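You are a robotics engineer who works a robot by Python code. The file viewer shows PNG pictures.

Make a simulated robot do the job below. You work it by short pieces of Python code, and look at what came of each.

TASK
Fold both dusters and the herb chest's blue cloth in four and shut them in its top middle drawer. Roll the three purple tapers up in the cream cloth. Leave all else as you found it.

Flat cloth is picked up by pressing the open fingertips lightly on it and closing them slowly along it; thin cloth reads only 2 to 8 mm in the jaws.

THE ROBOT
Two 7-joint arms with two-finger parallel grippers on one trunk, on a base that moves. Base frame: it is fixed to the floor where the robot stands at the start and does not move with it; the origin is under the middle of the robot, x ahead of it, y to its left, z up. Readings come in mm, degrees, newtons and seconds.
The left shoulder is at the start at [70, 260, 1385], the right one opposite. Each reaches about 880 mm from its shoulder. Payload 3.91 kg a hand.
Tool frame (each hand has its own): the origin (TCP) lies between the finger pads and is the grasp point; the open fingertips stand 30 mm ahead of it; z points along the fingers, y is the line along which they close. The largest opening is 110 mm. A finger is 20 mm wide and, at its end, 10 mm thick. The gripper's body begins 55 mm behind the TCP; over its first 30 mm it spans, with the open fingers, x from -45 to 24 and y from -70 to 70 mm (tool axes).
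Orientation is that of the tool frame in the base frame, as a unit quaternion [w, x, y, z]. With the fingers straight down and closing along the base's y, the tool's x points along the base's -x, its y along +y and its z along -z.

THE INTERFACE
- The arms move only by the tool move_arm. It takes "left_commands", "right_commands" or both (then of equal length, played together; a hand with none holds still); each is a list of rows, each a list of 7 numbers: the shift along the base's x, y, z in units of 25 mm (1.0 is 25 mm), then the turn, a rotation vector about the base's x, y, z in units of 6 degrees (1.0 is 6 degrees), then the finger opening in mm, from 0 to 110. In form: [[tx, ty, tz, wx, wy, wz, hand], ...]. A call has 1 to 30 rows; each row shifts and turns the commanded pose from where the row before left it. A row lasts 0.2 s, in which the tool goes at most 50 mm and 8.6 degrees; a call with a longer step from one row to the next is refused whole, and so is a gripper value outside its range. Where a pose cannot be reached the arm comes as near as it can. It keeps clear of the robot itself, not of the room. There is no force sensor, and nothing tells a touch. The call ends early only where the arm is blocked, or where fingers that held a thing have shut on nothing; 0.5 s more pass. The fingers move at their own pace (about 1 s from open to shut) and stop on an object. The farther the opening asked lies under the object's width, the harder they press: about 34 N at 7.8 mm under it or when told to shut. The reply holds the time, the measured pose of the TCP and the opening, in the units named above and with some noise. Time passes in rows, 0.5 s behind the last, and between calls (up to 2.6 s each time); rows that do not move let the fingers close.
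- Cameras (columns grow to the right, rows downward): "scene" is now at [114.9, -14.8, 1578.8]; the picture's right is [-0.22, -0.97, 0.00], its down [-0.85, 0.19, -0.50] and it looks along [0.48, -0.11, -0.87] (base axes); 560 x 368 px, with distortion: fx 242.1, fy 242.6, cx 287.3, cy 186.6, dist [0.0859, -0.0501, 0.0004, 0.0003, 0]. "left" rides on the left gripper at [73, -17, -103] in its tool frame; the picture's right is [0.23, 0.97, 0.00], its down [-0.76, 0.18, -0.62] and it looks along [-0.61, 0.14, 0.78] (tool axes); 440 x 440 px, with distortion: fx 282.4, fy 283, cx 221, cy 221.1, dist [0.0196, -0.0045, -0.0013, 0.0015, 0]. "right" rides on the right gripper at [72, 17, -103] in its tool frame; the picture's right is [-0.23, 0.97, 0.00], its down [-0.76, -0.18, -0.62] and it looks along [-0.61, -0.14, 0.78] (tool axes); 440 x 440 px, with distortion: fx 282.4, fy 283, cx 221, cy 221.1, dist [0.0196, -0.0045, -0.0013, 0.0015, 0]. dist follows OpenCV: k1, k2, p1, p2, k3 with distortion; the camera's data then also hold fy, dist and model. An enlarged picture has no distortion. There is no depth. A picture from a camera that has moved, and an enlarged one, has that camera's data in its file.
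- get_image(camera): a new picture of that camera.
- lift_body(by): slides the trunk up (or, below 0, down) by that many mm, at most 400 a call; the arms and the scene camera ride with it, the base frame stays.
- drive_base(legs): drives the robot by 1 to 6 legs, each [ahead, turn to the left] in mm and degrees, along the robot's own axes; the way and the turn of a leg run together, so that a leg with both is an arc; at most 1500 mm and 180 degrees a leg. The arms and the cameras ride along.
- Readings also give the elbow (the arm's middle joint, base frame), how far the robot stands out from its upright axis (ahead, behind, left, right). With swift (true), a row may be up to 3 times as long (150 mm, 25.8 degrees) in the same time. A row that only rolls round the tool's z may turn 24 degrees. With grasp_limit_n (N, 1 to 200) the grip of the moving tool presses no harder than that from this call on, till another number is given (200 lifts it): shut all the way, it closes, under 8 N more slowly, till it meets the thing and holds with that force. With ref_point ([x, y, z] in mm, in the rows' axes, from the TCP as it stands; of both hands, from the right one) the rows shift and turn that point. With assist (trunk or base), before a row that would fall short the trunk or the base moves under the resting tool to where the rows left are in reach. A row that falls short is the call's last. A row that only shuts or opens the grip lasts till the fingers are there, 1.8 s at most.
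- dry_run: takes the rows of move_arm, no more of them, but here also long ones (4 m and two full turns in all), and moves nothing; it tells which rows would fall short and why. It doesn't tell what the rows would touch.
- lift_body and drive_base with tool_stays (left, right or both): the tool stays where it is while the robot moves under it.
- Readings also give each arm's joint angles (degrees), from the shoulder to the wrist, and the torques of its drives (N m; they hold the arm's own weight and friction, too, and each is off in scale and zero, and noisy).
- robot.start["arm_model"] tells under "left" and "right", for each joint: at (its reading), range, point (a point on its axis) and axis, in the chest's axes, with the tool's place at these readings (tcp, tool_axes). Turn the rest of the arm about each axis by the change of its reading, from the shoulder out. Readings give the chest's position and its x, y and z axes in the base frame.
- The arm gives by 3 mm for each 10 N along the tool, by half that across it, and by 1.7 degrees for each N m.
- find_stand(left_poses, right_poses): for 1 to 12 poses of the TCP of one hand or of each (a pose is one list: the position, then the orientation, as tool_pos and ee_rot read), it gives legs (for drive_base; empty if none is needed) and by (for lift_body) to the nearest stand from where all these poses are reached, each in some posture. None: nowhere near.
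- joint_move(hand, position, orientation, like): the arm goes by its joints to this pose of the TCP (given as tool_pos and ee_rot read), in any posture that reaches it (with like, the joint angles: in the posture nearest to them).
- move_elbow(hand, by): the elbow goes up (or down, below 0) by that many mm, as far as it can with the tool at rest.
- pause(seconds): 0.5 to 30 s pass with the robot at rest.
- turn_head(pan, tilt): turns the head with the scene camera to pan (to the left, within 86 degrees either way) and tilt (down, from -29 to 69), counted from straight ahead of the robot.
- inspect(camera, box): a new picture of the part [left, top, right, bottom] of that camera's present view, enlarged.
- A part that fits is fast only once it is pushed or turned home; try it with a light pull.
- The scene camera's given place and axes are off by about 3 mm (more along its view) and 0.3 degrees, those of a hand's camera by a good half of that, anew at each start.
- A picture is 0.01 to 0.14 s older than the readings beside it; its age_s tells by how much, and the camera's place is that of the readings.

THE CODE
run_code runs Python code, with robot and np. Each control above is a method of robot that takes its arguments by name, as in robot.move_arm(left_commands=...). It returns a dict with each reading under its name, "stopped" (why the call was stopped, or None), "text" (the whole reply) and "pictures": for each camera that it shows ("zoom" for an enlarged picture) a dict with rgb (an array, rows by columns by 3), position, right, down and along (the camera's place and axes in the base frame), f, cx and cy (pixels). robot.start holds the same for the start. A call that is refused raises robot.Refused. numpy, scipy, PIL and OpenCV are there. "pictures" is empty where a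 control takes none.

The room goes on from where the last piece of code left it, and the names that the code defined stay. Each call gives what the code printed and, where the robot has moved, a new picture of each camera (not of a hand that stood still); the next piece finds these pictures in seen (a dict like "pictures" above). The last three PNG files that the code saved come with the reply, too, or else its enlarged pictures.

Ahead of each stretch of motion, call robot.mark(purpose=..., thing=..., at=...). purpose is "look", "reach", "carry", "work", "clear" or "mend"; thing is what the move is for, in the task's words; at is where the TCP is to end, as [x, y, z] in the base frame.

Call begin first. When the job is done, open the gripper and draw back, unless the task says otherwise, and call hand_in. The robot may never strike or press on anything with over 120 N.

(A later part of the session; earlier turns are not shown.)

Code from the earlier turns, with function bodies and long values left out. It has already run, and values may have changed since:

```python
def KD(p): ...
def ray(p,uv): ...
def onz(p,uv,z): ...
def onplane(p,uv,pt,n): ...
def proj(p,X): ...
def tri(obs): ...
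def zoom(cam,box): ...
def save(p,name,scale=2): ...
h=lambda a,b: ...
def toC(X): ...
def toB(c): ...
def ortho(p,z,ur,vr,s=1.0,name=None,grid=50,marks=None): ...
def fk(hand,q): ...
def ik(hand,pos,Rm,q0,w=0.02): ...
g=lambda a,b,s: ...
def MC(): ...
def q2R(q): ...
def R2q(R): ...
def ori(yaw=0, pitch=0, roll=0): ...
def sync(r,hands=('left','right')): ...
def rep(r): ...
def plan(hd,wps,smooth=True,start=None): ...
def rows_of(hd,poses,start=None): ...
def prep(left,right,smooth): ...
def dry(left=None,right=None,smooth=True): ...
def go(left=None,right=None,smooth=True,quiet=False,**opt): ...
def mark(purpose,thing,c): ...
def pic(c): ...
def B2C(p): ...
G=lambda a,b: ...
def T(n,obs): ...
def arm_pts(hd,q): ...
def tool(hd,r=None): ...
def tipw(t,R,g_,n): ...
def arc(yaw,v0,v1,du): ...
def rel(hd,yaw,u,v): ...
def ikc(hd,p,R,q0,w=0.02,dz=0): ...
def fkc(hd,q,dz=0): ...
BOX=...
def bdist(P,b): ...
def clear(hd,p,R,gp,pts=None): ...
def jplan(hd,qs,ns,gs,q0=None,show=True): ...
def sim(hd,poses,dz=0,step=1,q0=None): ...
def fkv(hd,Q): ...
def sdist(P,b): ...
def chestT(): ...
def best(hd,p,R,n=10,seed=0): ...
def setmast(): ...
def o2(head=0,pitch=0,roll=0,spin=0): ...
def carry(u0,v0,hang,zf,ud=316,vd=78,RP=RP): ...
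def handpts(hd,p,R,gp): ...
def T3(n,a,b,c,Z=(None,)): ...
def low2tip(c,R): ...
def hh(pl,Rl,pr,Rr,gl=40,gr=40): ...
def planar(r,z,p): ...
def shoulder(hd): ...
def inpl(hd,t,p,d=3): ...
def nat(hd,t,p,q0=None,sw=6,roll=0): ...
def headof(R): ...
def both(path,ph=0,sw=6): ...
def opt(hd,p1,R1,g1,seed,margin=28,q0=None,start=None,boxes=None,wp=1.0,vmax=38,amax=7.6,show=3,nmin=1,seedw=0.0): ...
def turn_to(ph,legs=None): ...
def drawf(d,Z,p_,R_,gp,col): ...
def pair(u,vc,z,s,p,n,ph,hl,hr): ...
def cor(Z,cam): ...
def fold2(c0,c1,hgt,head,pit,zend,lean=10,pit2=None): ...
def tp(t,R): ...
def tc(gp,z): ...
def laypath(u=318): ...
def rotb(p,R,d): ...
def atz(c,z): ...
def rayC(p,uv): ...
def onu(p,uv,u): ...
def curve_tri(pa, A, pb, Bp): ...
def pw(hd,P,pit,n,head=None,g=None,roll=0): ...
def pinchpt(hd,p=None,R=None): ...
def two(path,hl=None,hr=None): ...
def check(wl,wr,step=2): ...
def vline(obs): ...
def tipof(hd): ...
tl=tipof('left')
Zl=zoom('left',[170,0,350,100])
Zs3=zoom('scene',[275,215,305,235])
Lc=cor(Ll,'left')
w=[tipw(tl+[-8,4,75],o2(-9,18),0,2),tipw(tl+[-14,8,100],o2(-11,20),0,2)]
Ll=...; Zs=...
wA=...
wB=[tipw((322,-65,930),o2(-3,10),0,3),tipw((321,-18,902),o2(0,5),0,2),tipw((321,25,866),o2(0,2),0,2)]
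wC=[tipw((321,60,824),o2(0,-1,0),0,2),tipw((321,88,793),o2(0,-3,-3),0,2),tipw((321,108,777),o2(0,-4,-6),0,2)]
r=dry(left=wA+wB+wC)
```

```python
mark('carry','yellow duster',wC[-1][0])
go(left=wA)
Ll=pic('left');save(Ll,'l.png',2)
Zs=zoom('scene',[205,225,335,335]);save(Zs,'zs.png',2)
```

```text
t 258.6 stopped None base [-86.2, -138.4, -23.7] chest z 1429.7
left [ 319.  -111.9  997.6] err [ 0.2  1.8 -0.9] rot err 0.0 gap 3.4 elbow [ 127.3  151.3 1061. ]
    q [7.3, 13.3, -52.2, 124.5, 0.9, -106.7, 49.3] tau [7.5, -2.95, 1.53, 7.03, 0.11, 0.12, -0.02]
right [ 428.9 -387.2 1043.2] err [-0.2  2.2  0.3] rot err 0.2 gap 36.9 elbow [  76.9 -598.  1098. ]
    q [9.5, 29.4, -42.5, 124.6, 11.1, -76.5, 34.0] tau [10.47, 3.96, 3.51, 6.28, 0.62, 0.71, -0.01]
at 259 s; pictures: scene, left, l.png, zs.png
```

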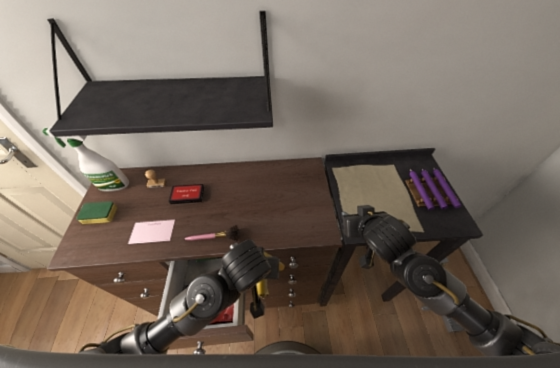

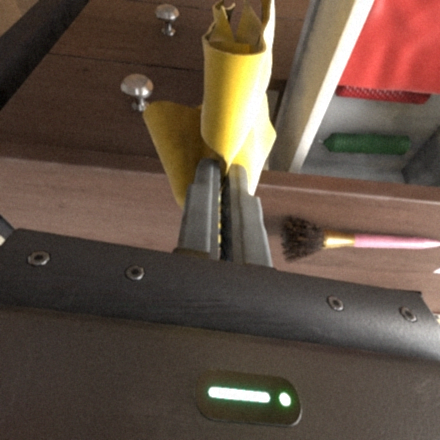

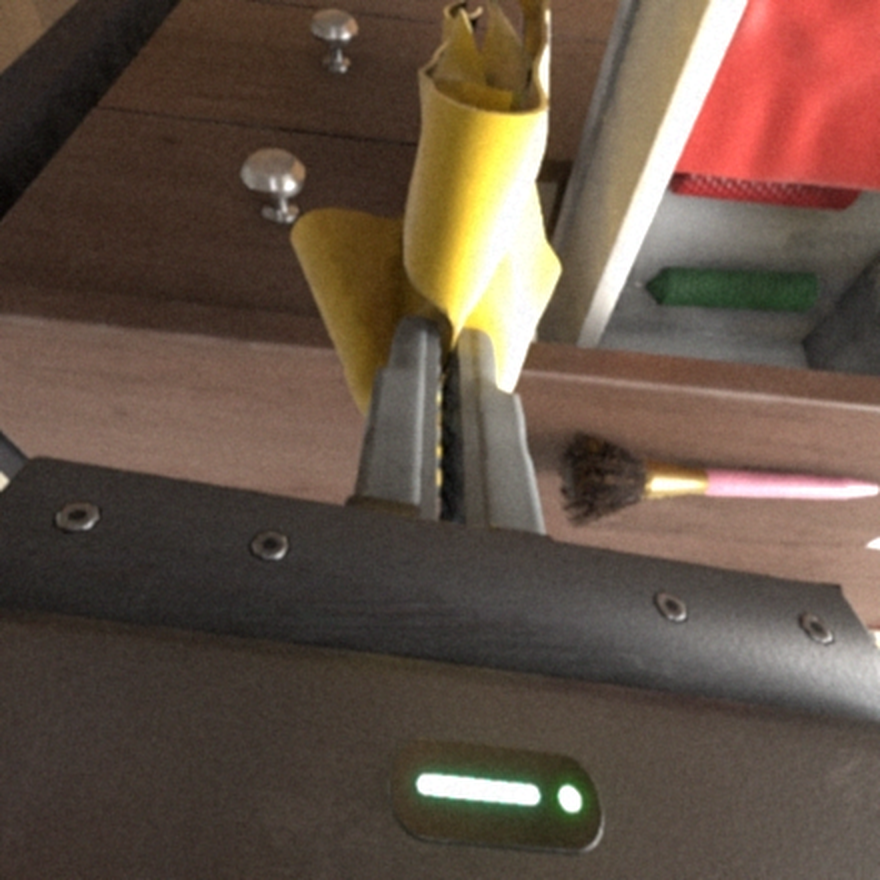

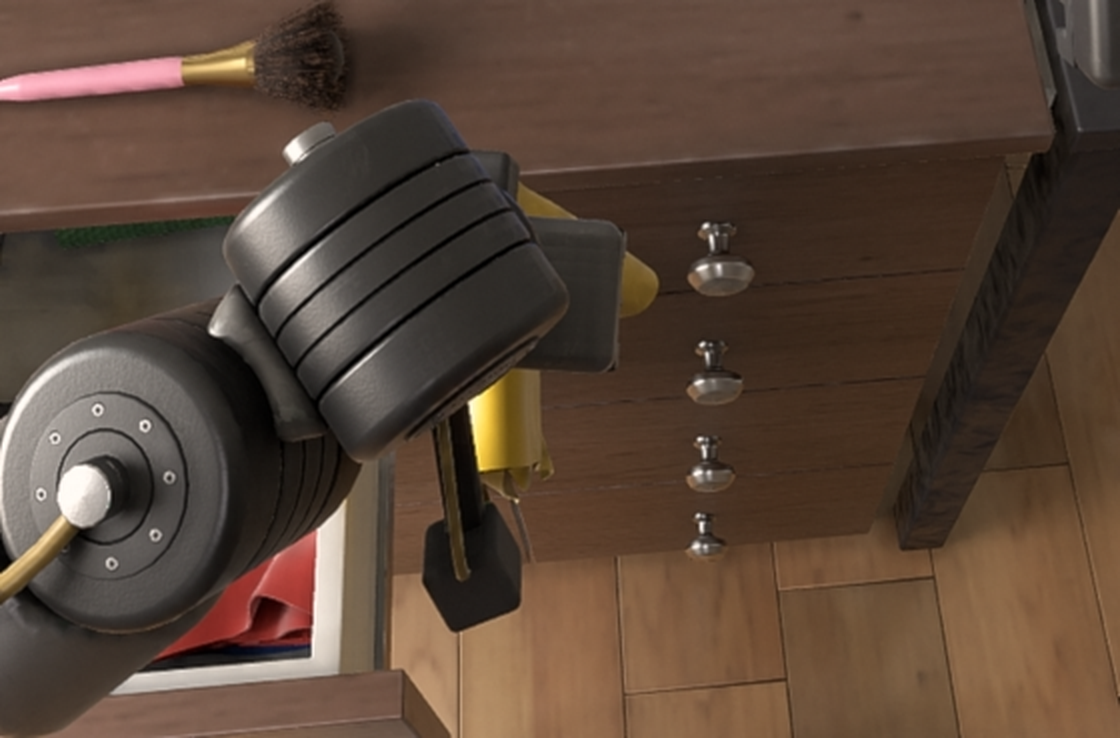

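```python
go(left=wB)
Ll=pic('left');save(Ll,'l.png',2)
Zs=zoom('scene',[195,235,305,335]);save(Zs,'zs.png',2)
```

```text
t 262.6 stopped None base [-86.2, -138.4, -23.7] chest z 1429.7
left [319.9  26.6 894.9] err [-0.1  1.6 -1.1] rot err 0.2 gap 3.4 elbow [  24.1  131.2 1053. ]
    q [-9.6, 6.8, -18.0, 112.7, 16.3, -100.0, 7.5] tau [4.34, -0.01, -0.03, 7.53, -0.02, -0.1, 0.03]
right [ 429.  -387.6 1043.1] err [-0.1  1.8  0.2] rot err 0.2 gap 36.9 elbow [  77.9 -597.6 1098. ]
    q [9.5, 29.4, -42.5, 124.6, 11.1, -76.5, 34.0] tau [10.38, 3.98, 3.58, 6.13, 0.6, 0.69, 0.0]
at 263 s; pictures: scene, left, l.png, zs.png
```

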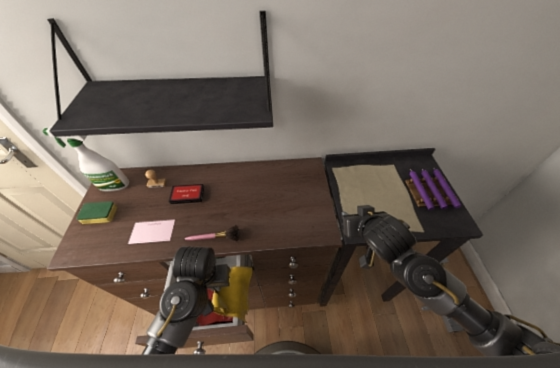

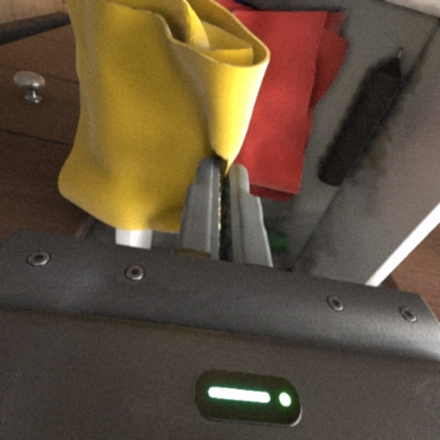

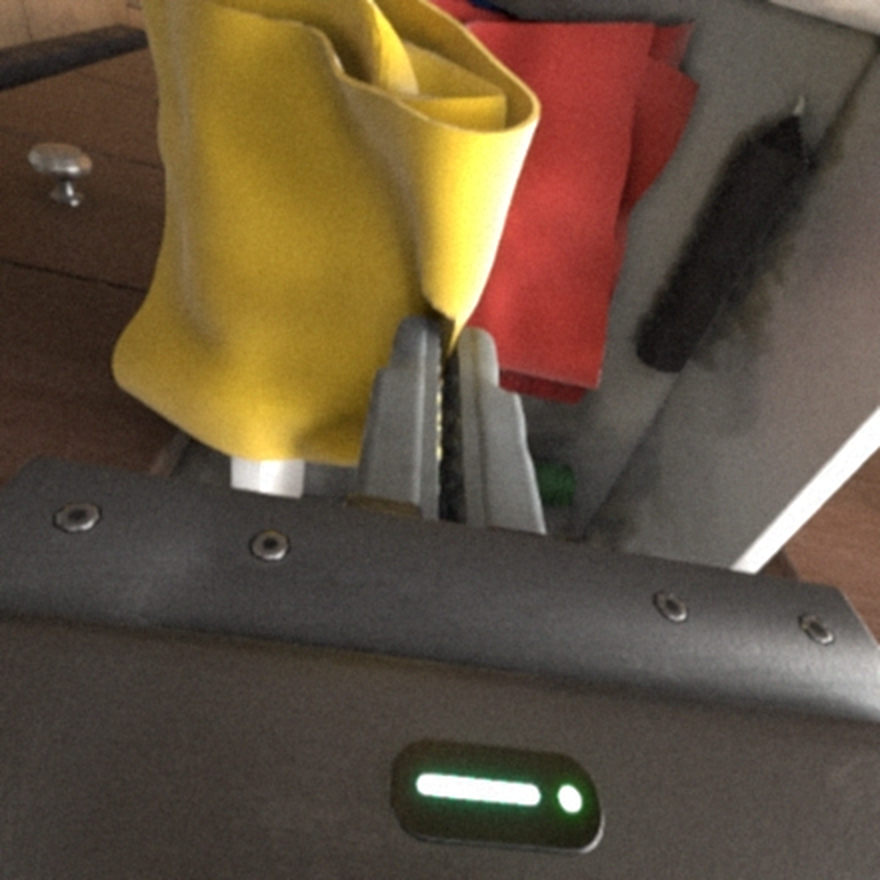

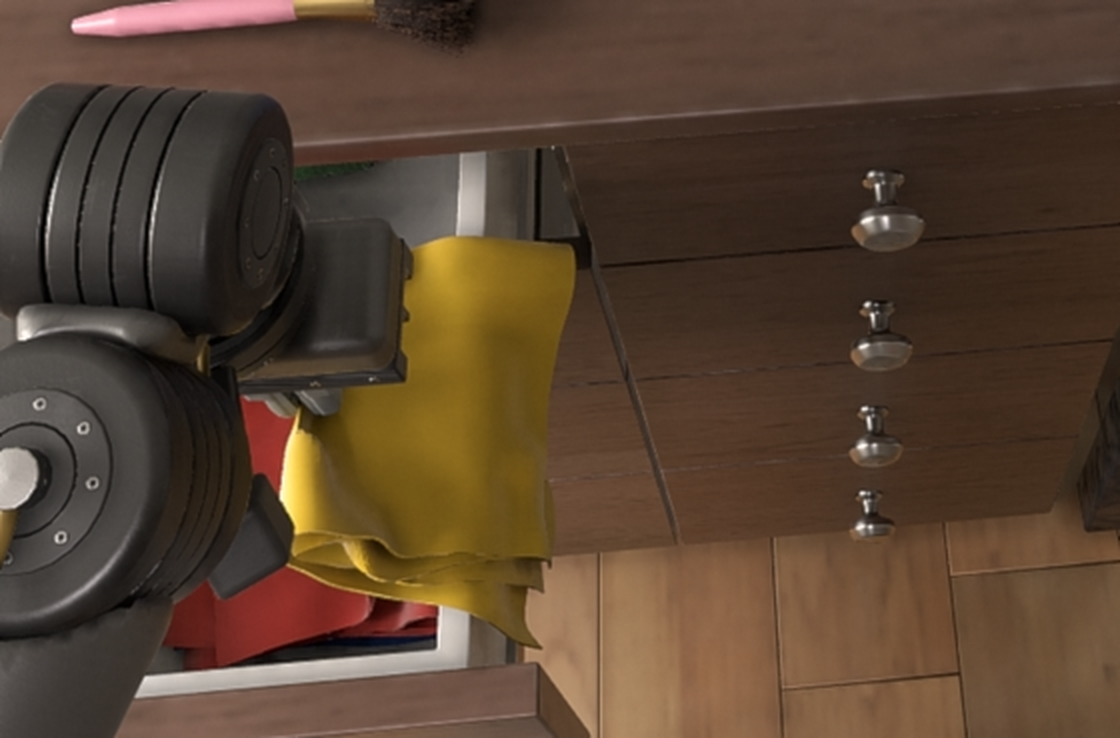

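```python
ortho(Zs,836,(200,420),(-110,110),4,'o.png',grid=25)
wC=[tipw((325,60,826),o2(0,-1,0),0,2),tipw((328,88,797),o2(0,-3,-3),0,2)]
sim('left',plan('left',wC),step=1)
r=dry(left=wC)
if 'every' in r['text']:
    go(left=wC)
    Ll=pic('left');save(Ll,'l.png',2)
    Zs=zoom('scene',[175,245,275,335]);save(Zs,'zs.png',2)
```

```text
1 [322.9  43.2 874.5] q [ -9.8   4.7 -13.2 108.5  16.2 -97.7   2.5] e0 elb [  22.6  120.8 1052.4] chest 48
2 [325.5  60.  856. ] q [ -9.6   2.8  -8.2 104.5  15.5 -95.8  -2.2] e0 elb [  24.   110.2 1051.7] chest 35
3 [327.7  75.4 840.2] q [ -9.1  -0.6  -1.  100.9  14.1 -93.8  -8.6] e0 elb [  25.9   91.8 1051.2] chest 31
4 [329.6  89.6 826.9] q [ -7.9  -3.2   5.5  97.6  12.6 -92.6 -13.8] e0 elb [  32.5   77.7 1051.1] chest 28
left_commands 4 max step 28.3 mm 1.8 deg
every row is in reach
t 264.9 stopped None base [-86.2, -138.4, -23.7] chest z 1429.7
left [330.1  90.1 826. ] err [ 0.6  0.5 -0.9] rot err 0.2 gap 3.4 elbow [  33.4   77.3 1051. ]
    q [-7.8, -3.2, 5.5, 97.4, 13.6, -92.4, -14.9] tau [4.79, -0.2, -0.85, 7.67, 0.01, -0.06, 0.0]
right [ 429.4 -387.7 1043. ] err [0.3 1.7 0.1] rot err 0.2 gap 36.9 elbow [  77.9 -597.6 1098. ]
    q [9.5, 29.4, -42.5, 124.6, 11.1, -76.5, 34.0] tau [9.69, 3.39, 3.6, 6.27, 0.46, 0.7, -0.02]
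at 265 s; pictures: scene, left, o.png, l.png, zs.png
```

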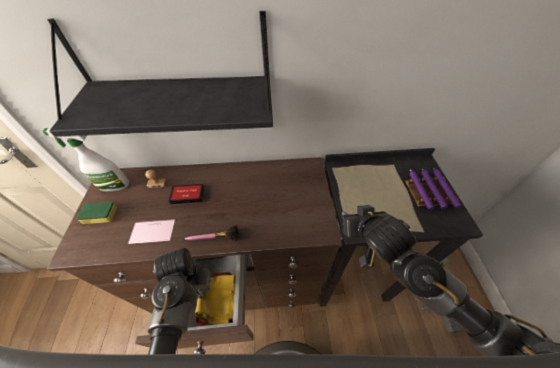

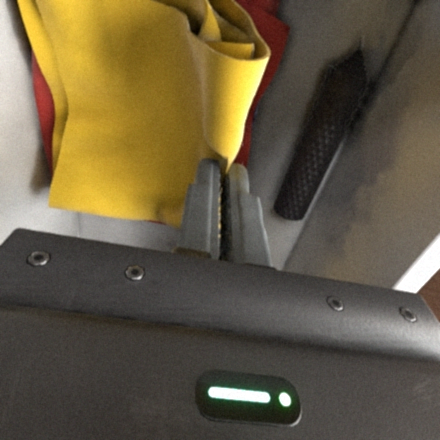

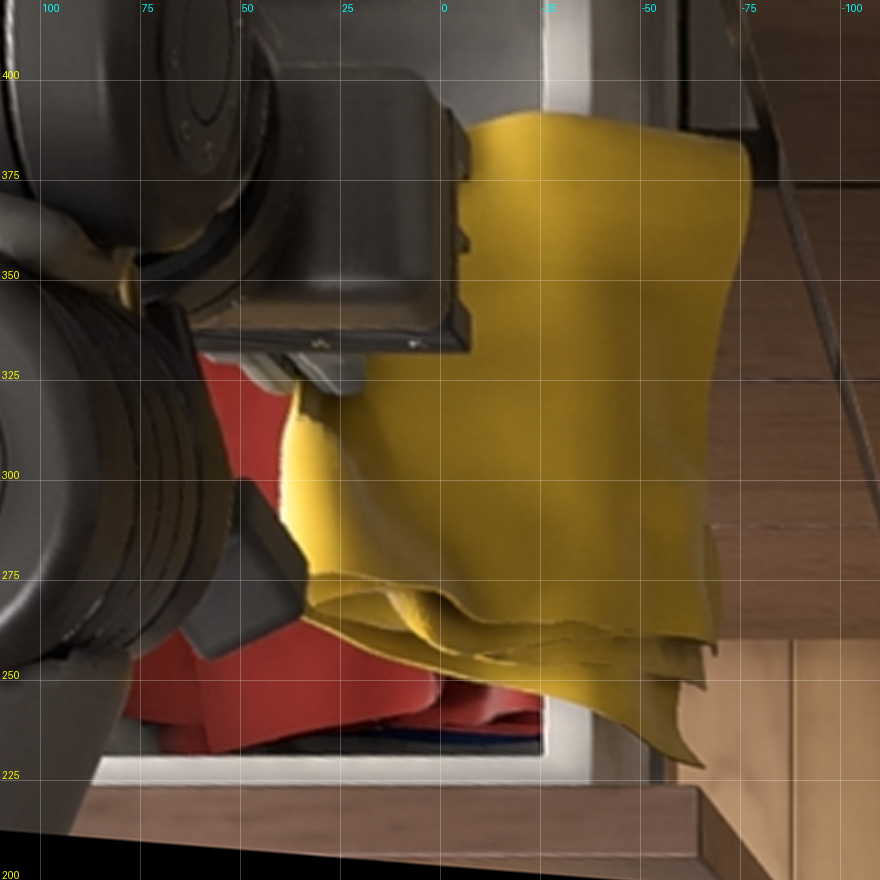

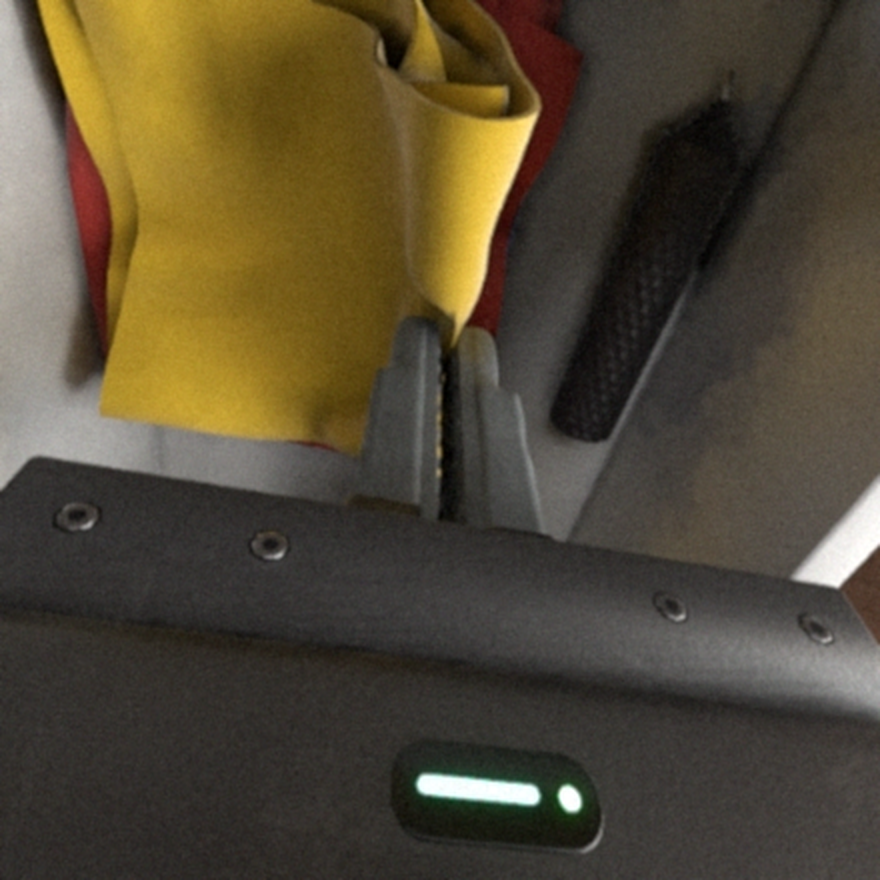

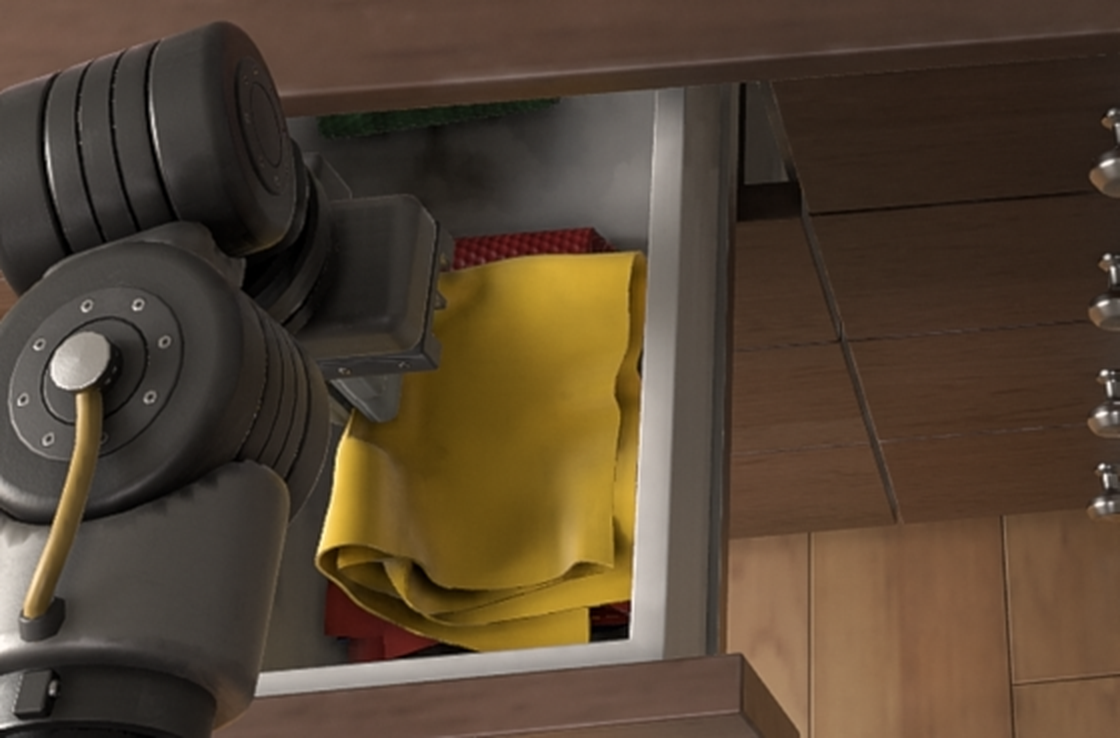

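```python
RE=o2(0,-4,-6)
w=[tipw((328,102,784),o2(0,-4,-5),0,1),tipw((328,109,770),RE,0,2)]
sim('left',plan('left',w),step=1)
r=dry(left=w)
if 'every' in r['text']:
    go(left=w,quiet=True)
    mark('clear','yellow duster',tp((322,100,880),RE))
    go(left=[tipw((328,113,770),RE,18,1),(None,None,18,1)],smooth=False,quiet=True)
    w=[tipw((327,117,792),RE,20,2),tipw((324,105,850),o2(0,0,-3),24,3)]
    go(left=w)
    Ll=pic('left');save(Ll,'l.png',2)
    Zs=zoom('scene',[175,245,275,335]);save(Zs,'zs.png',2)
    ortho(cor(Ll,'left'),768,(220,440),(-50,190),3.6,'o.png',grid=25)
```

```text
1 [330.1 104.6 813.8] q [ -6.2  -5.5  12.4  94.1  11.7 -91.6 -20. ] e0 elb [  42.5   64.9 1051.4] chest 25
2 [330.1 110.  805.2] q [ -5.5  -6.3  14.9  92.2  10.9 -90.2 -21.7] e0 elb [  46.2   61.  1051.6] dL 16
3 [330.1 112.1 799.8] q [ -5.1  -6.9  16.6  90.9  10.3 -89.3 -22.9] e0 elb [  49.    57.7 1051.8] dL 9
left_commands 3 max step 20.0 mm 2.2 deg
every row is in reach
t 269.6 stopped None base [-86.2, -138.4, -23.7] chest z 1429.6
left [324.6 107.3 879.9] err [ 0.6  0.7 -0.1] rot err 0.3 gap 22.3 elbow [  16.9   82.1 1052. ]
    q [-10.3, -3.0, 8.2, 109.7, 11.2, -99.4, -14.8] tau [3.97, 0.54, -0.66, 7.8, -0.15, -0.05, 0.0]
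right [ 429.2 -387.7 1043. ] err [0.1 1.7 0.1] rot err 0.2 gap 36.9 elbow [  77.9 -597.6 1098. ]
    q [9.5, 29.4, -42.5, 124.6, 11.1, -76.5, 34.0] tau [10.05, 3.46, 3.66, 6.25, 0.51, 0.68, -0.07]
at 270 s; pictures: scene, left, l.png, zs.png, o.png
```

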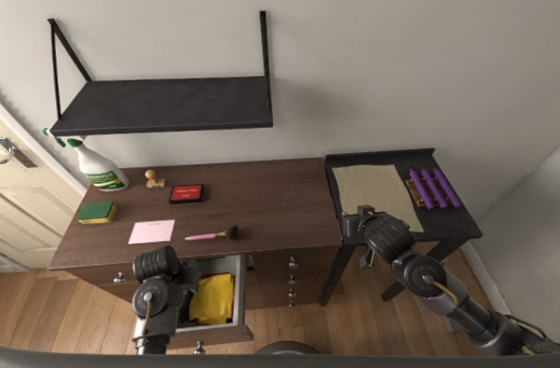

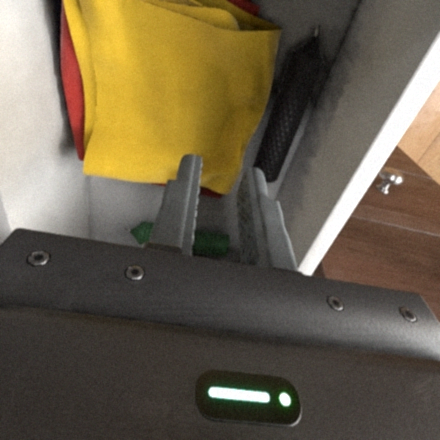

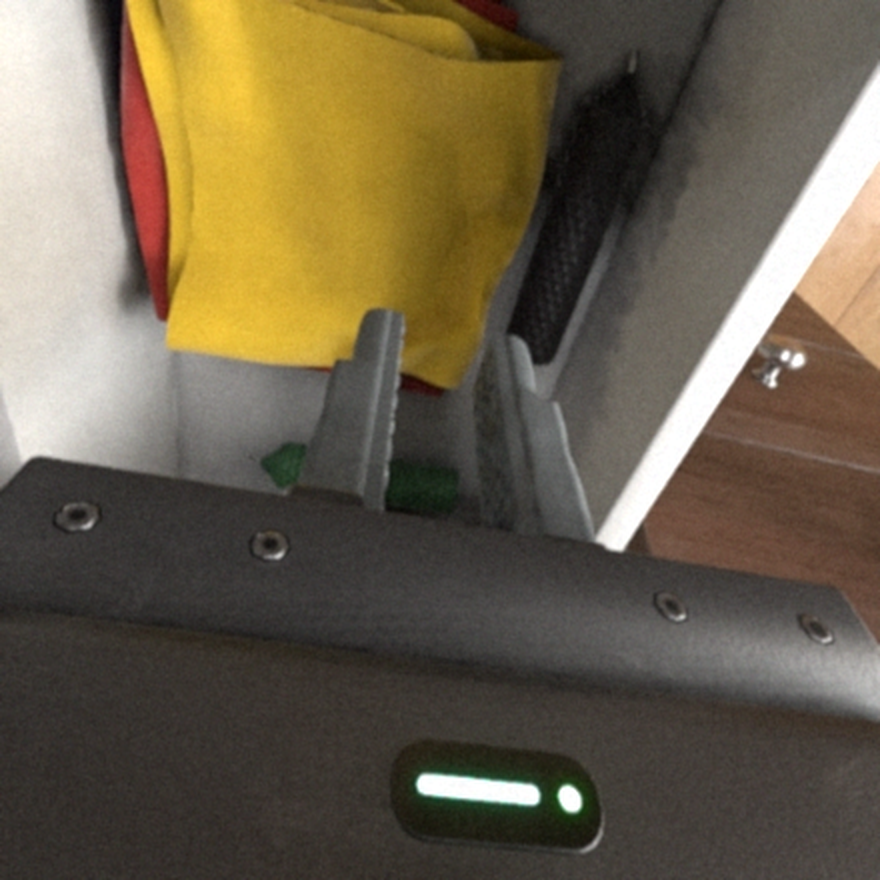

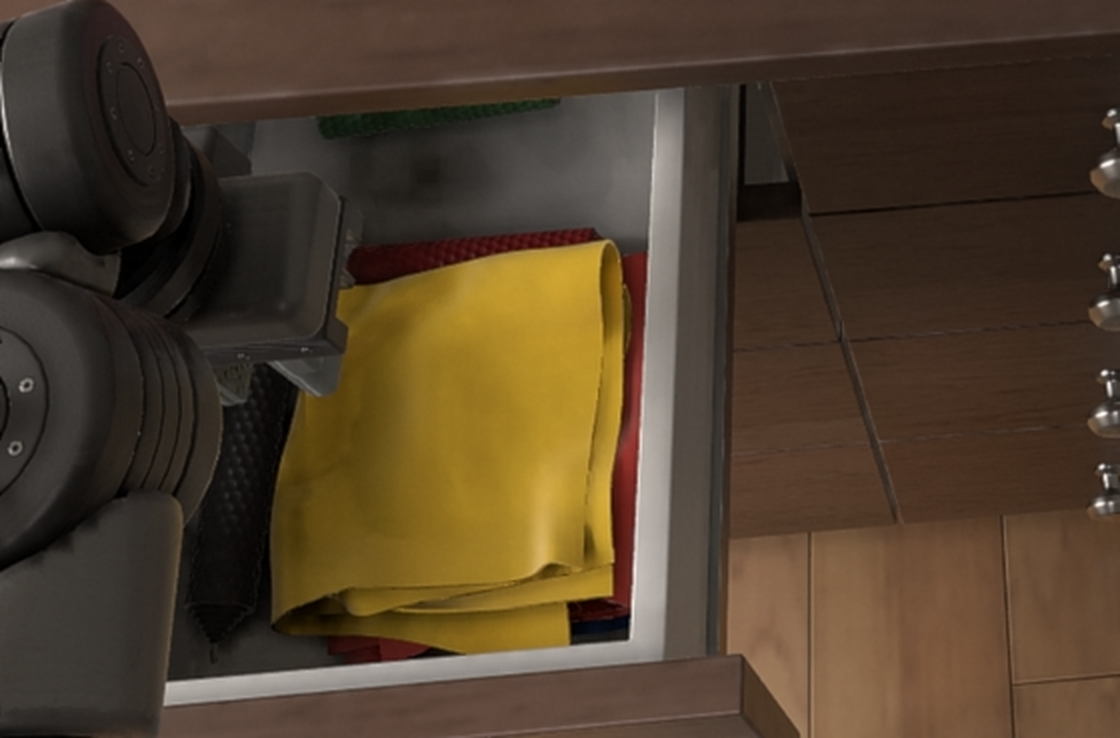

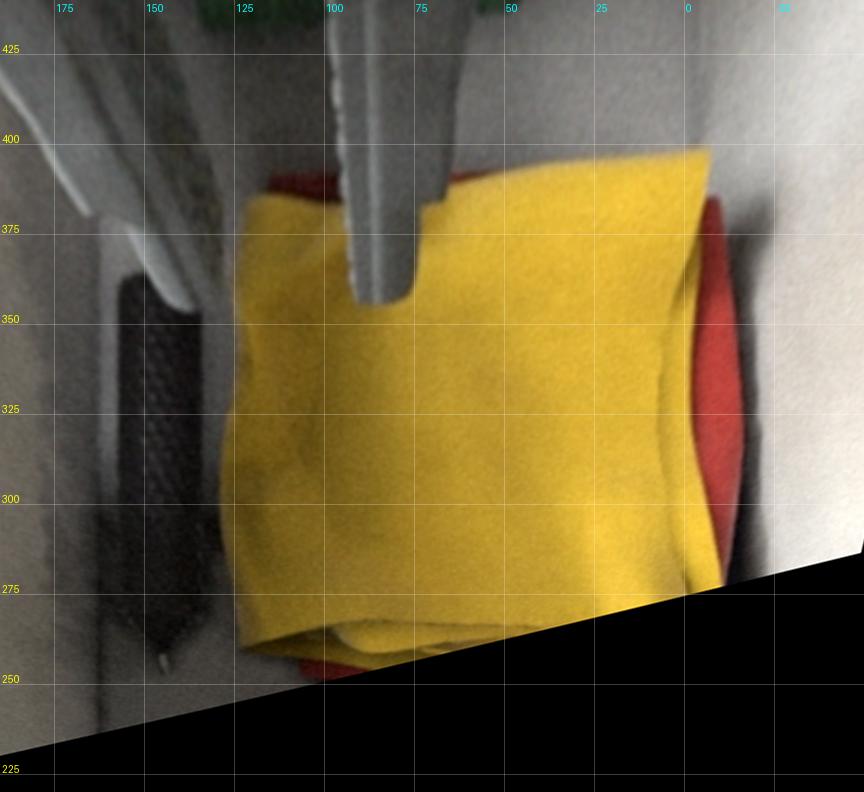

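```python
RS=o2(0,52)
BOX['knob']=((166,199),(60,94),(765,799))
w1=[tipw((305,100,905),o2(0,12),22,3),tipw((245,90,925),o2(0,30),18,3),tipw((185,80,895),o2(0,46),14,3),tipw((176,77,845),RS,12,3),tipw((184,77,830),RS,12,2)]
q=sim('left',plan('left',w1),step=1)
r=dry(left=w1)
for u in (250,330,400,426): print(u,ikc('left',tp((u,77,830),RS),RS,q))
```

```text
1 [319.7 104.7 903. ] q [-13.1  -1.7   5.7 116.   10.8 -99.1 -11.8] e0 elb [  -0.6   89.9 1054.2] dL 64
2 [310.5 102.5 921.9] q [-16.4  -0.6   3.6 121.8  10.1 -97.5  -8.9] e0 elb [ -21.6   98.1 1057.9] dL 77
3 [298.8 100.  934.3] q [-20.3   1.1   1.3 126.4   8.9 -94.2  -4.8] e0 elb [ -45.9  110.1 1064.1] dP 84
4 [280.5  97.  942.4] q [-26.5   0.7   0.5 130.7   8.7 -86.2  -4.1] e0 elb [ -85.   110.4 1077.3] dP 74
5 [255.1  93.5 948.6] q [-34.1  -2.8   1.7 134.2   7.8 -75.8  -6.6] e0 elb [-131.9   91.6 1099.5] dP 61
6 [230.  90. 951.] q [-42.1  -1.9  -0.1 135.5   6.7 -63.3  -3.7] e0 elb [-175.3  100.2 1128.2] dP 52
7 [204.1  86.3 945. ] q [-49.1  -2.2  -1.2 134.    6.3 -49.3  -3. ] e0 elb [-210.6  100.2 1158.9] dP 43
8 [178.5  82.5 931.2] q [-54.6  -2.4  -2.1 129.6   5.9 -34.1  -2.4] e0 elb [-235.3  100.2 1185.7] dP 31
9 [163.4  80.  915.8] q [-56.9  -2.5  -2.5 123.9   5.6 -20.8  -1.8] e0 elb [-244.9  100.3 1197.5] dP 26
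10 [157.7  78.5 898.3] q [-56.5  -2.5  -2.6 119.1   5.6 -14.5  -1.4] e0 elb [-243.    99.9 1195.1] dP 18
11 [153.8  77.4 878.5] q [-55.3  -2.5  -2.6 113.7   5.5  -8.3  -0.9] e0 elb [-238.1   99.4 1188.9] dP 16
12 [152.4  77.  863.5] q [-54.   -2.5  -2.6 109.2   5.5  -3.1  -0.6] e0 elb [-232.6   99.2 1182.4] dP 17
13 [154.6  77.  854.3] q [-52.8  -2.5  -2.5 107.2   5.4  -2.3  -0.4] e0 elb [-227.5   99.  1176.6] dP 15
14 [160.4  77.  848.5] q [-51.6  -2.4  -2.4 106.    5.4  -2.3  -0.3] e0 elb [-222.    98.9 1170.5] dP 9
left_commands 14 max step 29.4 mm 6.0 deg
every row is in reach
250 (array([-43.6,  -2.1,  -1.8, 106.4,   5.3, -10.7,  -0.4]), np.float64(0.0013592230827163018))
330 (array([-33. ,  -1.6,  -1.1, 104. ,   5.2, -18.9,  -0.3]), np.float64(0.002717649879505973))
400 (array([-23.2,  -1. ,  -0.5,  99.4,   4.9, -24.1,   0.1]), np.float64(0.0036360260047084685))
426 (array([-19.5,  -0.8,  -0.3,  97.1,   4.7, -25.5,   0.2]), np.float64(0.003933084290177288))
at 270 s; pictures: scene
```

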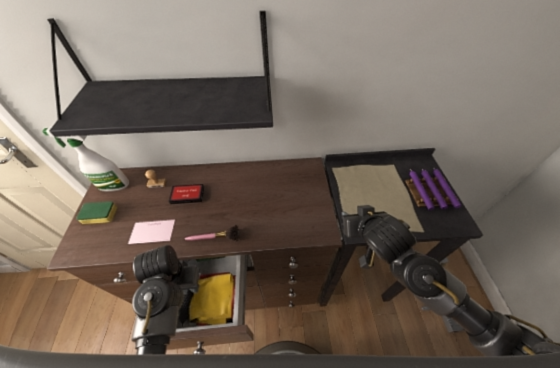

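```python
RS=o2(0,42)
w1=[tipw((305,100,900),o2(0,12),20,2),tipw((248,90,920),o2(0,27),16,2),tipw((190,80,898),o2(0,39),14,3),tipw((176,77,852),RS,12,2),tipw((183,77,830),RS,12,2)]
q=sim('left',plan('left',w1),step=1)
r=dry(left=w1)
if 'every' in r['text']:
    mark('reach','top middle drawer',w1[-1][0])
    go(left=w1)
    Ll=pic('left');save(Ll,'l.png',2)
    Zs=zoom('scene',[150,245,270,365]);save(Zs,'zs.png',2)
```

```text
1 [315.2 103.7 909.6] q [-14.8  -1.4   4.8 118.5  10.5 -97.8 -10.7] e0 elb [ -11.4   92.5 1055.9] dL 69
2 [298.8 100.  929.3] q [-20.4   0.9   1.4 125.6   9.1 -93.2  -5.2] e0 elb [ -46.8  108.7 1064.3] dP 82
3 [268.5  95.  941.3] q [-29.5   1.1  -0.3 131.7   8.1 -82.7  -2.6] e0 elb [-102.9  113.9 1085.2] dP 64
4 [234.4  90.  946.7] q [-39.6  -1.8  -0.5 135.    8.9 -68.1  -5.6] e0 elb [-162.2   99.1 1118.6] dP 49
5 [208.9  86.1 943. ] q [-46.2  -2.   -1.7 134.7   8.3 -57.2  -4.5] e0 elb [-196.5  100.4 1145.8] dP 40
6 [186.6  82.6 933.6] q [-51.5  -2.   -2.7 132.2   7.8 -45.4  -3.6] e0 elb [-221.6  101.7 1170.2] dP 31
7 [171.1  80.  921.3] q [-54.7  -2.   -3.3 128.3   7.4 -34.4  -2.7] e0 elb [-235.4  102.7 1185.8] dP 26
8 [160.8  78.  898.3] q [-54.9  -1.9  -3.5 123.    7.1 -27.3  -2. ] e0 elb [-236.5  102.8 1187.2] dP 15
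9 [155.9  77.  874.3] q [-53.9  -1.8  -3.5 117.2   6.9 -21.1  -1.2] e0 elb [-232.2  103.1 1182.1] dP 16
10 [157.2  77.  860.7] q [-52.6  -1.8  -3.4 114.4   6.8 -19.6  -0.8] e0 elb [-226.4  103.2 1175.5] dP 14
11 [162.9  77.  852.3] q [-51.1  -1.7  -3.3 112.6   6.7 -19.3  -0.6] e0 elb [-219.8  103.2 1168.3] dP 9
left_commands 11 max step 34.9 mm 7.5 deg
every row is in reach
t 272.3 stopped None base [-86.2, -138.4, -23.7] chest z 1430.0
left [162.4  78.3 852.1] err [-0.5  1.3 -0.2] rot err 0.2 gap 12.4 elbow [-217.9  121.1 1168. ]
    q [-51.0, 1.3, -6.7, 112.3, 10.6, -19.0, 0.8] tau [-8.27, -0.31, -0.7, 6.62, -0.09, 0.52, -0.01]
right [ 429.1 -387.6 1043. ] err [0.1 1.8 0.1] rot err 0.2 gap 36.9 elbow [  78.2 -598.6 1099. ]
    q [9.5, 29.4, -42.6, 124.5, 11.2, -76.4, 34.0] tau [10.14, 3.94, 3.67, 6.32, 0.53, 0.71, -0.03]
at 272 s; pictures: scene, left, l.png, zs.png
```

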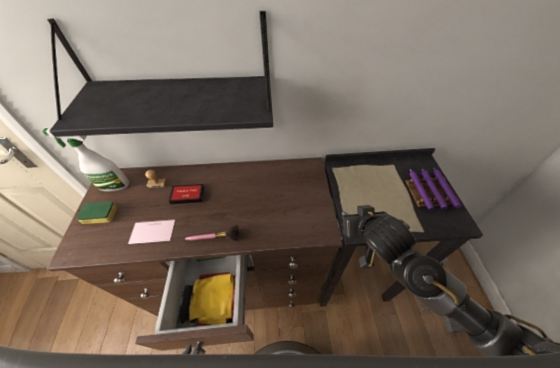

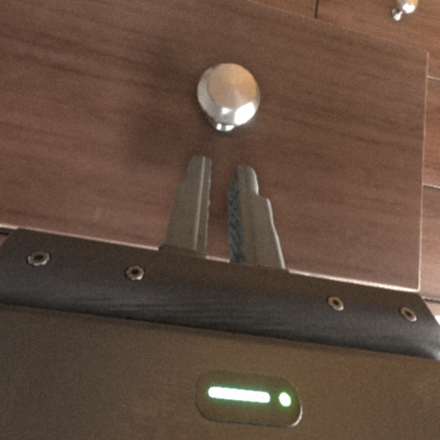

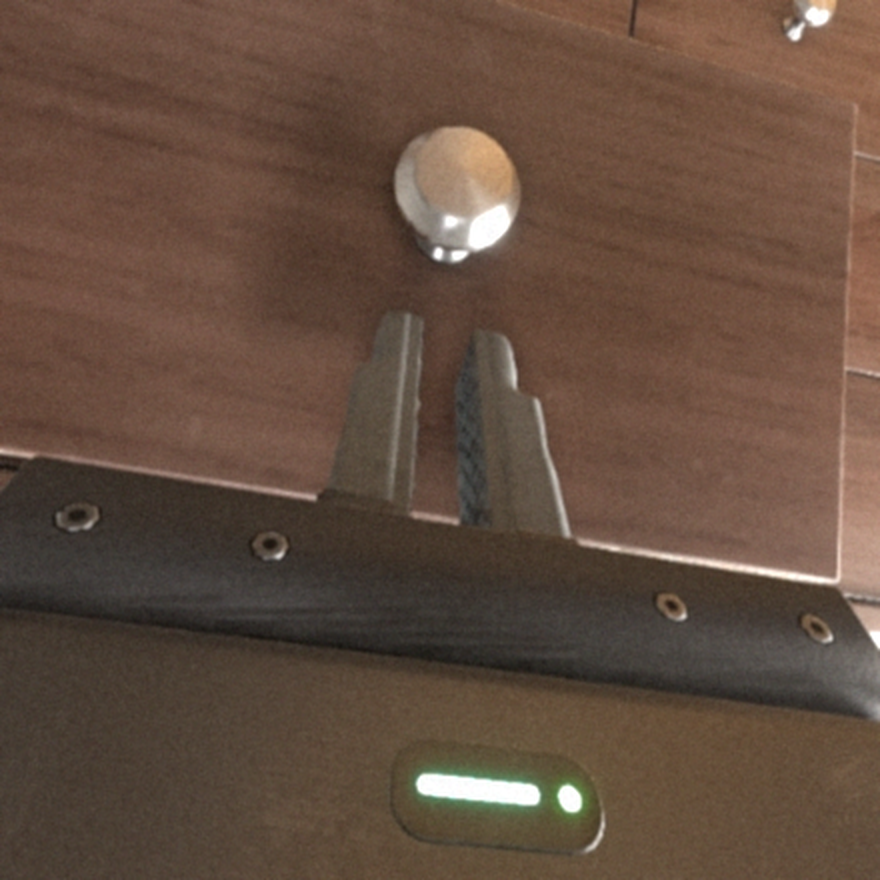

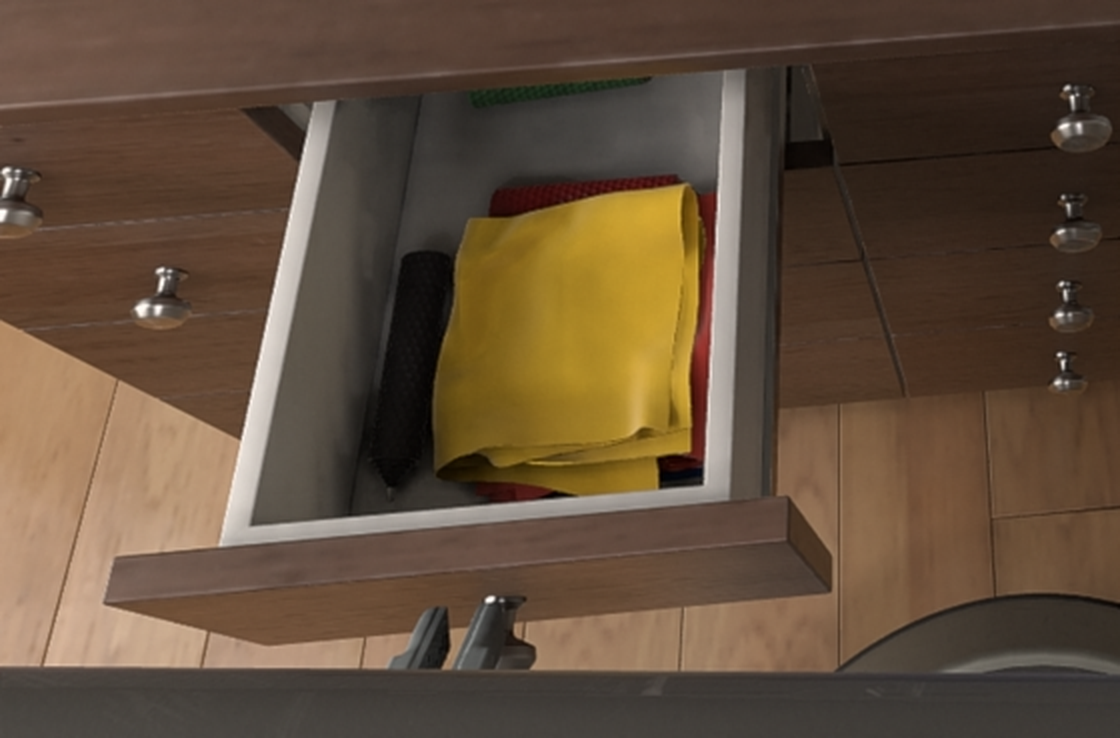

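```python
w=[tipw((198,77,830),RS,12,3),tipw((235,77,830),RS,12,3),tipw((370,77,830),RS,12,8),tipw((406,77,830),RS,12,4)]
r=dry(left=w)
if 'every' in r['text']:
    mark('work','top middle drawer',tp((420,77,830),RS))
    go(left=w)
    Ll=pic('left');save(Ll,'l.png',2)
    Zs=zoom('scene',[130,225,300,330]);save(Zs,'zs.png',2)
```

```text
left_commands 18 max step 19.0 mm 0.0 deg
every row is in reach
t 276.4 stopped None base [-86.2, -138.4, -23.7] chest z 1429.9
left [380.8  78.9 851.4] err [-5.1  1.9 -0.9] rot err 0.5 gap 12.4 elbow [ -44.2  114.8 1064. ]
    q [-20.2, 2.3, -4.1, 102.7, 7.9, -41.1, 2.2] tau [8.07, -0.77, -0.39, 10.54, -0.34, 2.08, -0.05]
right [ 428.1 -387.6 1043.6] err [-1.   1.8  0.7] rot err 0.2 gap 36.9 elbow [  78.2 -598.6 1099. ]
    q [9.5, 29.4, -42.6, 124.5, 11.2, -76.4, 34.0] tau [9.87, 3.32, 3.73, 6.23, 0.49, 0.68, -0.02]
at 277 s; pictures: scene, left, l.png, zs.png
```

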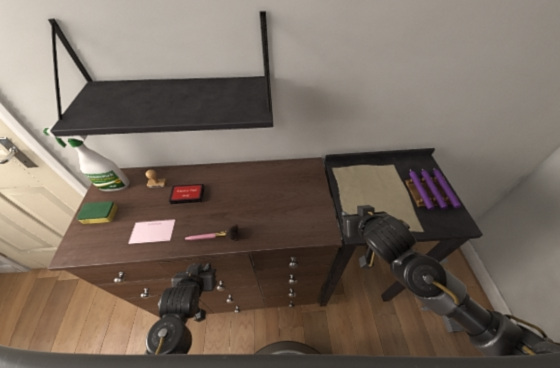

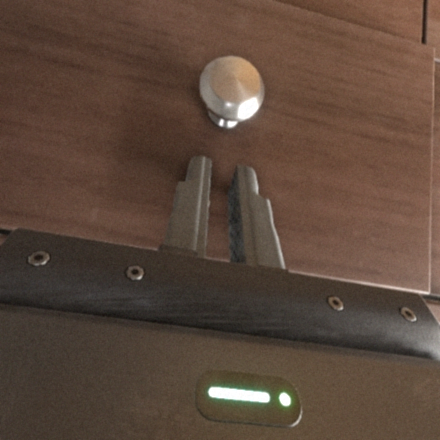

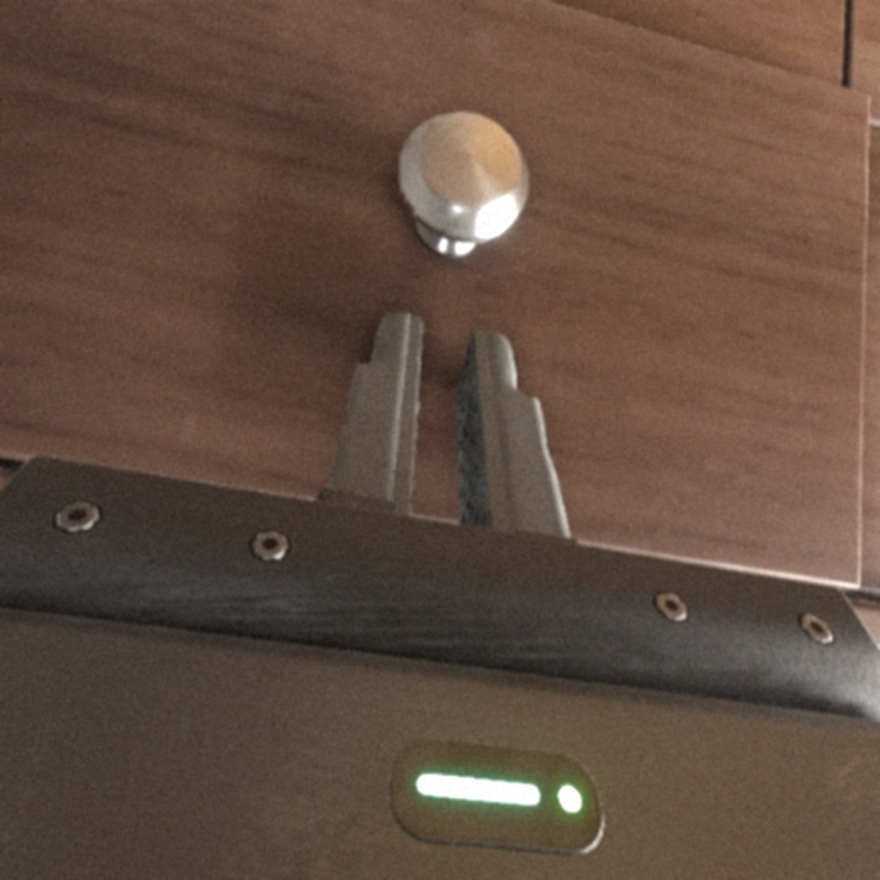

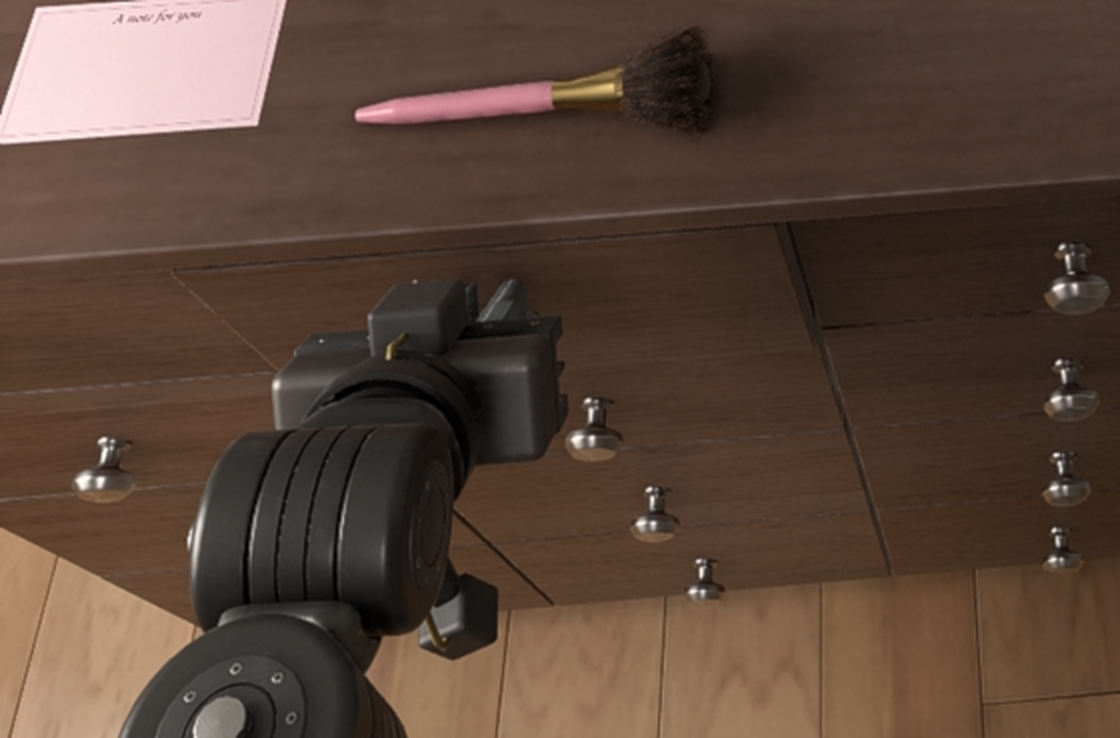

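```python
go(left=[tipw((418,77,830),RS,12,2),tipw((424.5,77,830),RS,12,2)])
Ll=pic('left');save(Ll,'l.png',2)
Zs=zoom('scene',[200,235,290,300]);save(Zs,'zs.png',2)
```

```text
t 277.7 stopped None base [-86.4, -138.3, -23.6] chest z 1430.0
left [393.7  79.  851.4] err [-10.7   2.   -0.9] rot err 0.8 gap 12.7 elbow [ -30.3  114.4 1061. ]
    q [-17.9, 2.4, -3.9, 101.2, 7.4, -42.3, 2.5] tau [14.44, 0.49, 0.49, 12.42, -0.05, 3.43, -0.12]
right [ 426.1 -387.5 1044.4] err [-3.   1.9  1.5] rot err 0.2 gap 36.9 elbow [  78.2 -598.6 1099. ]
    q [9.5, 29.4, -42.6, 124.5, 11.2, -76.4, 34.0] tau [9.86, 3.84, 3.69, 6.25, 0.57, 0.69, -0.03]
at 278 s; pictures: scene, left, l.png, zs.png
```

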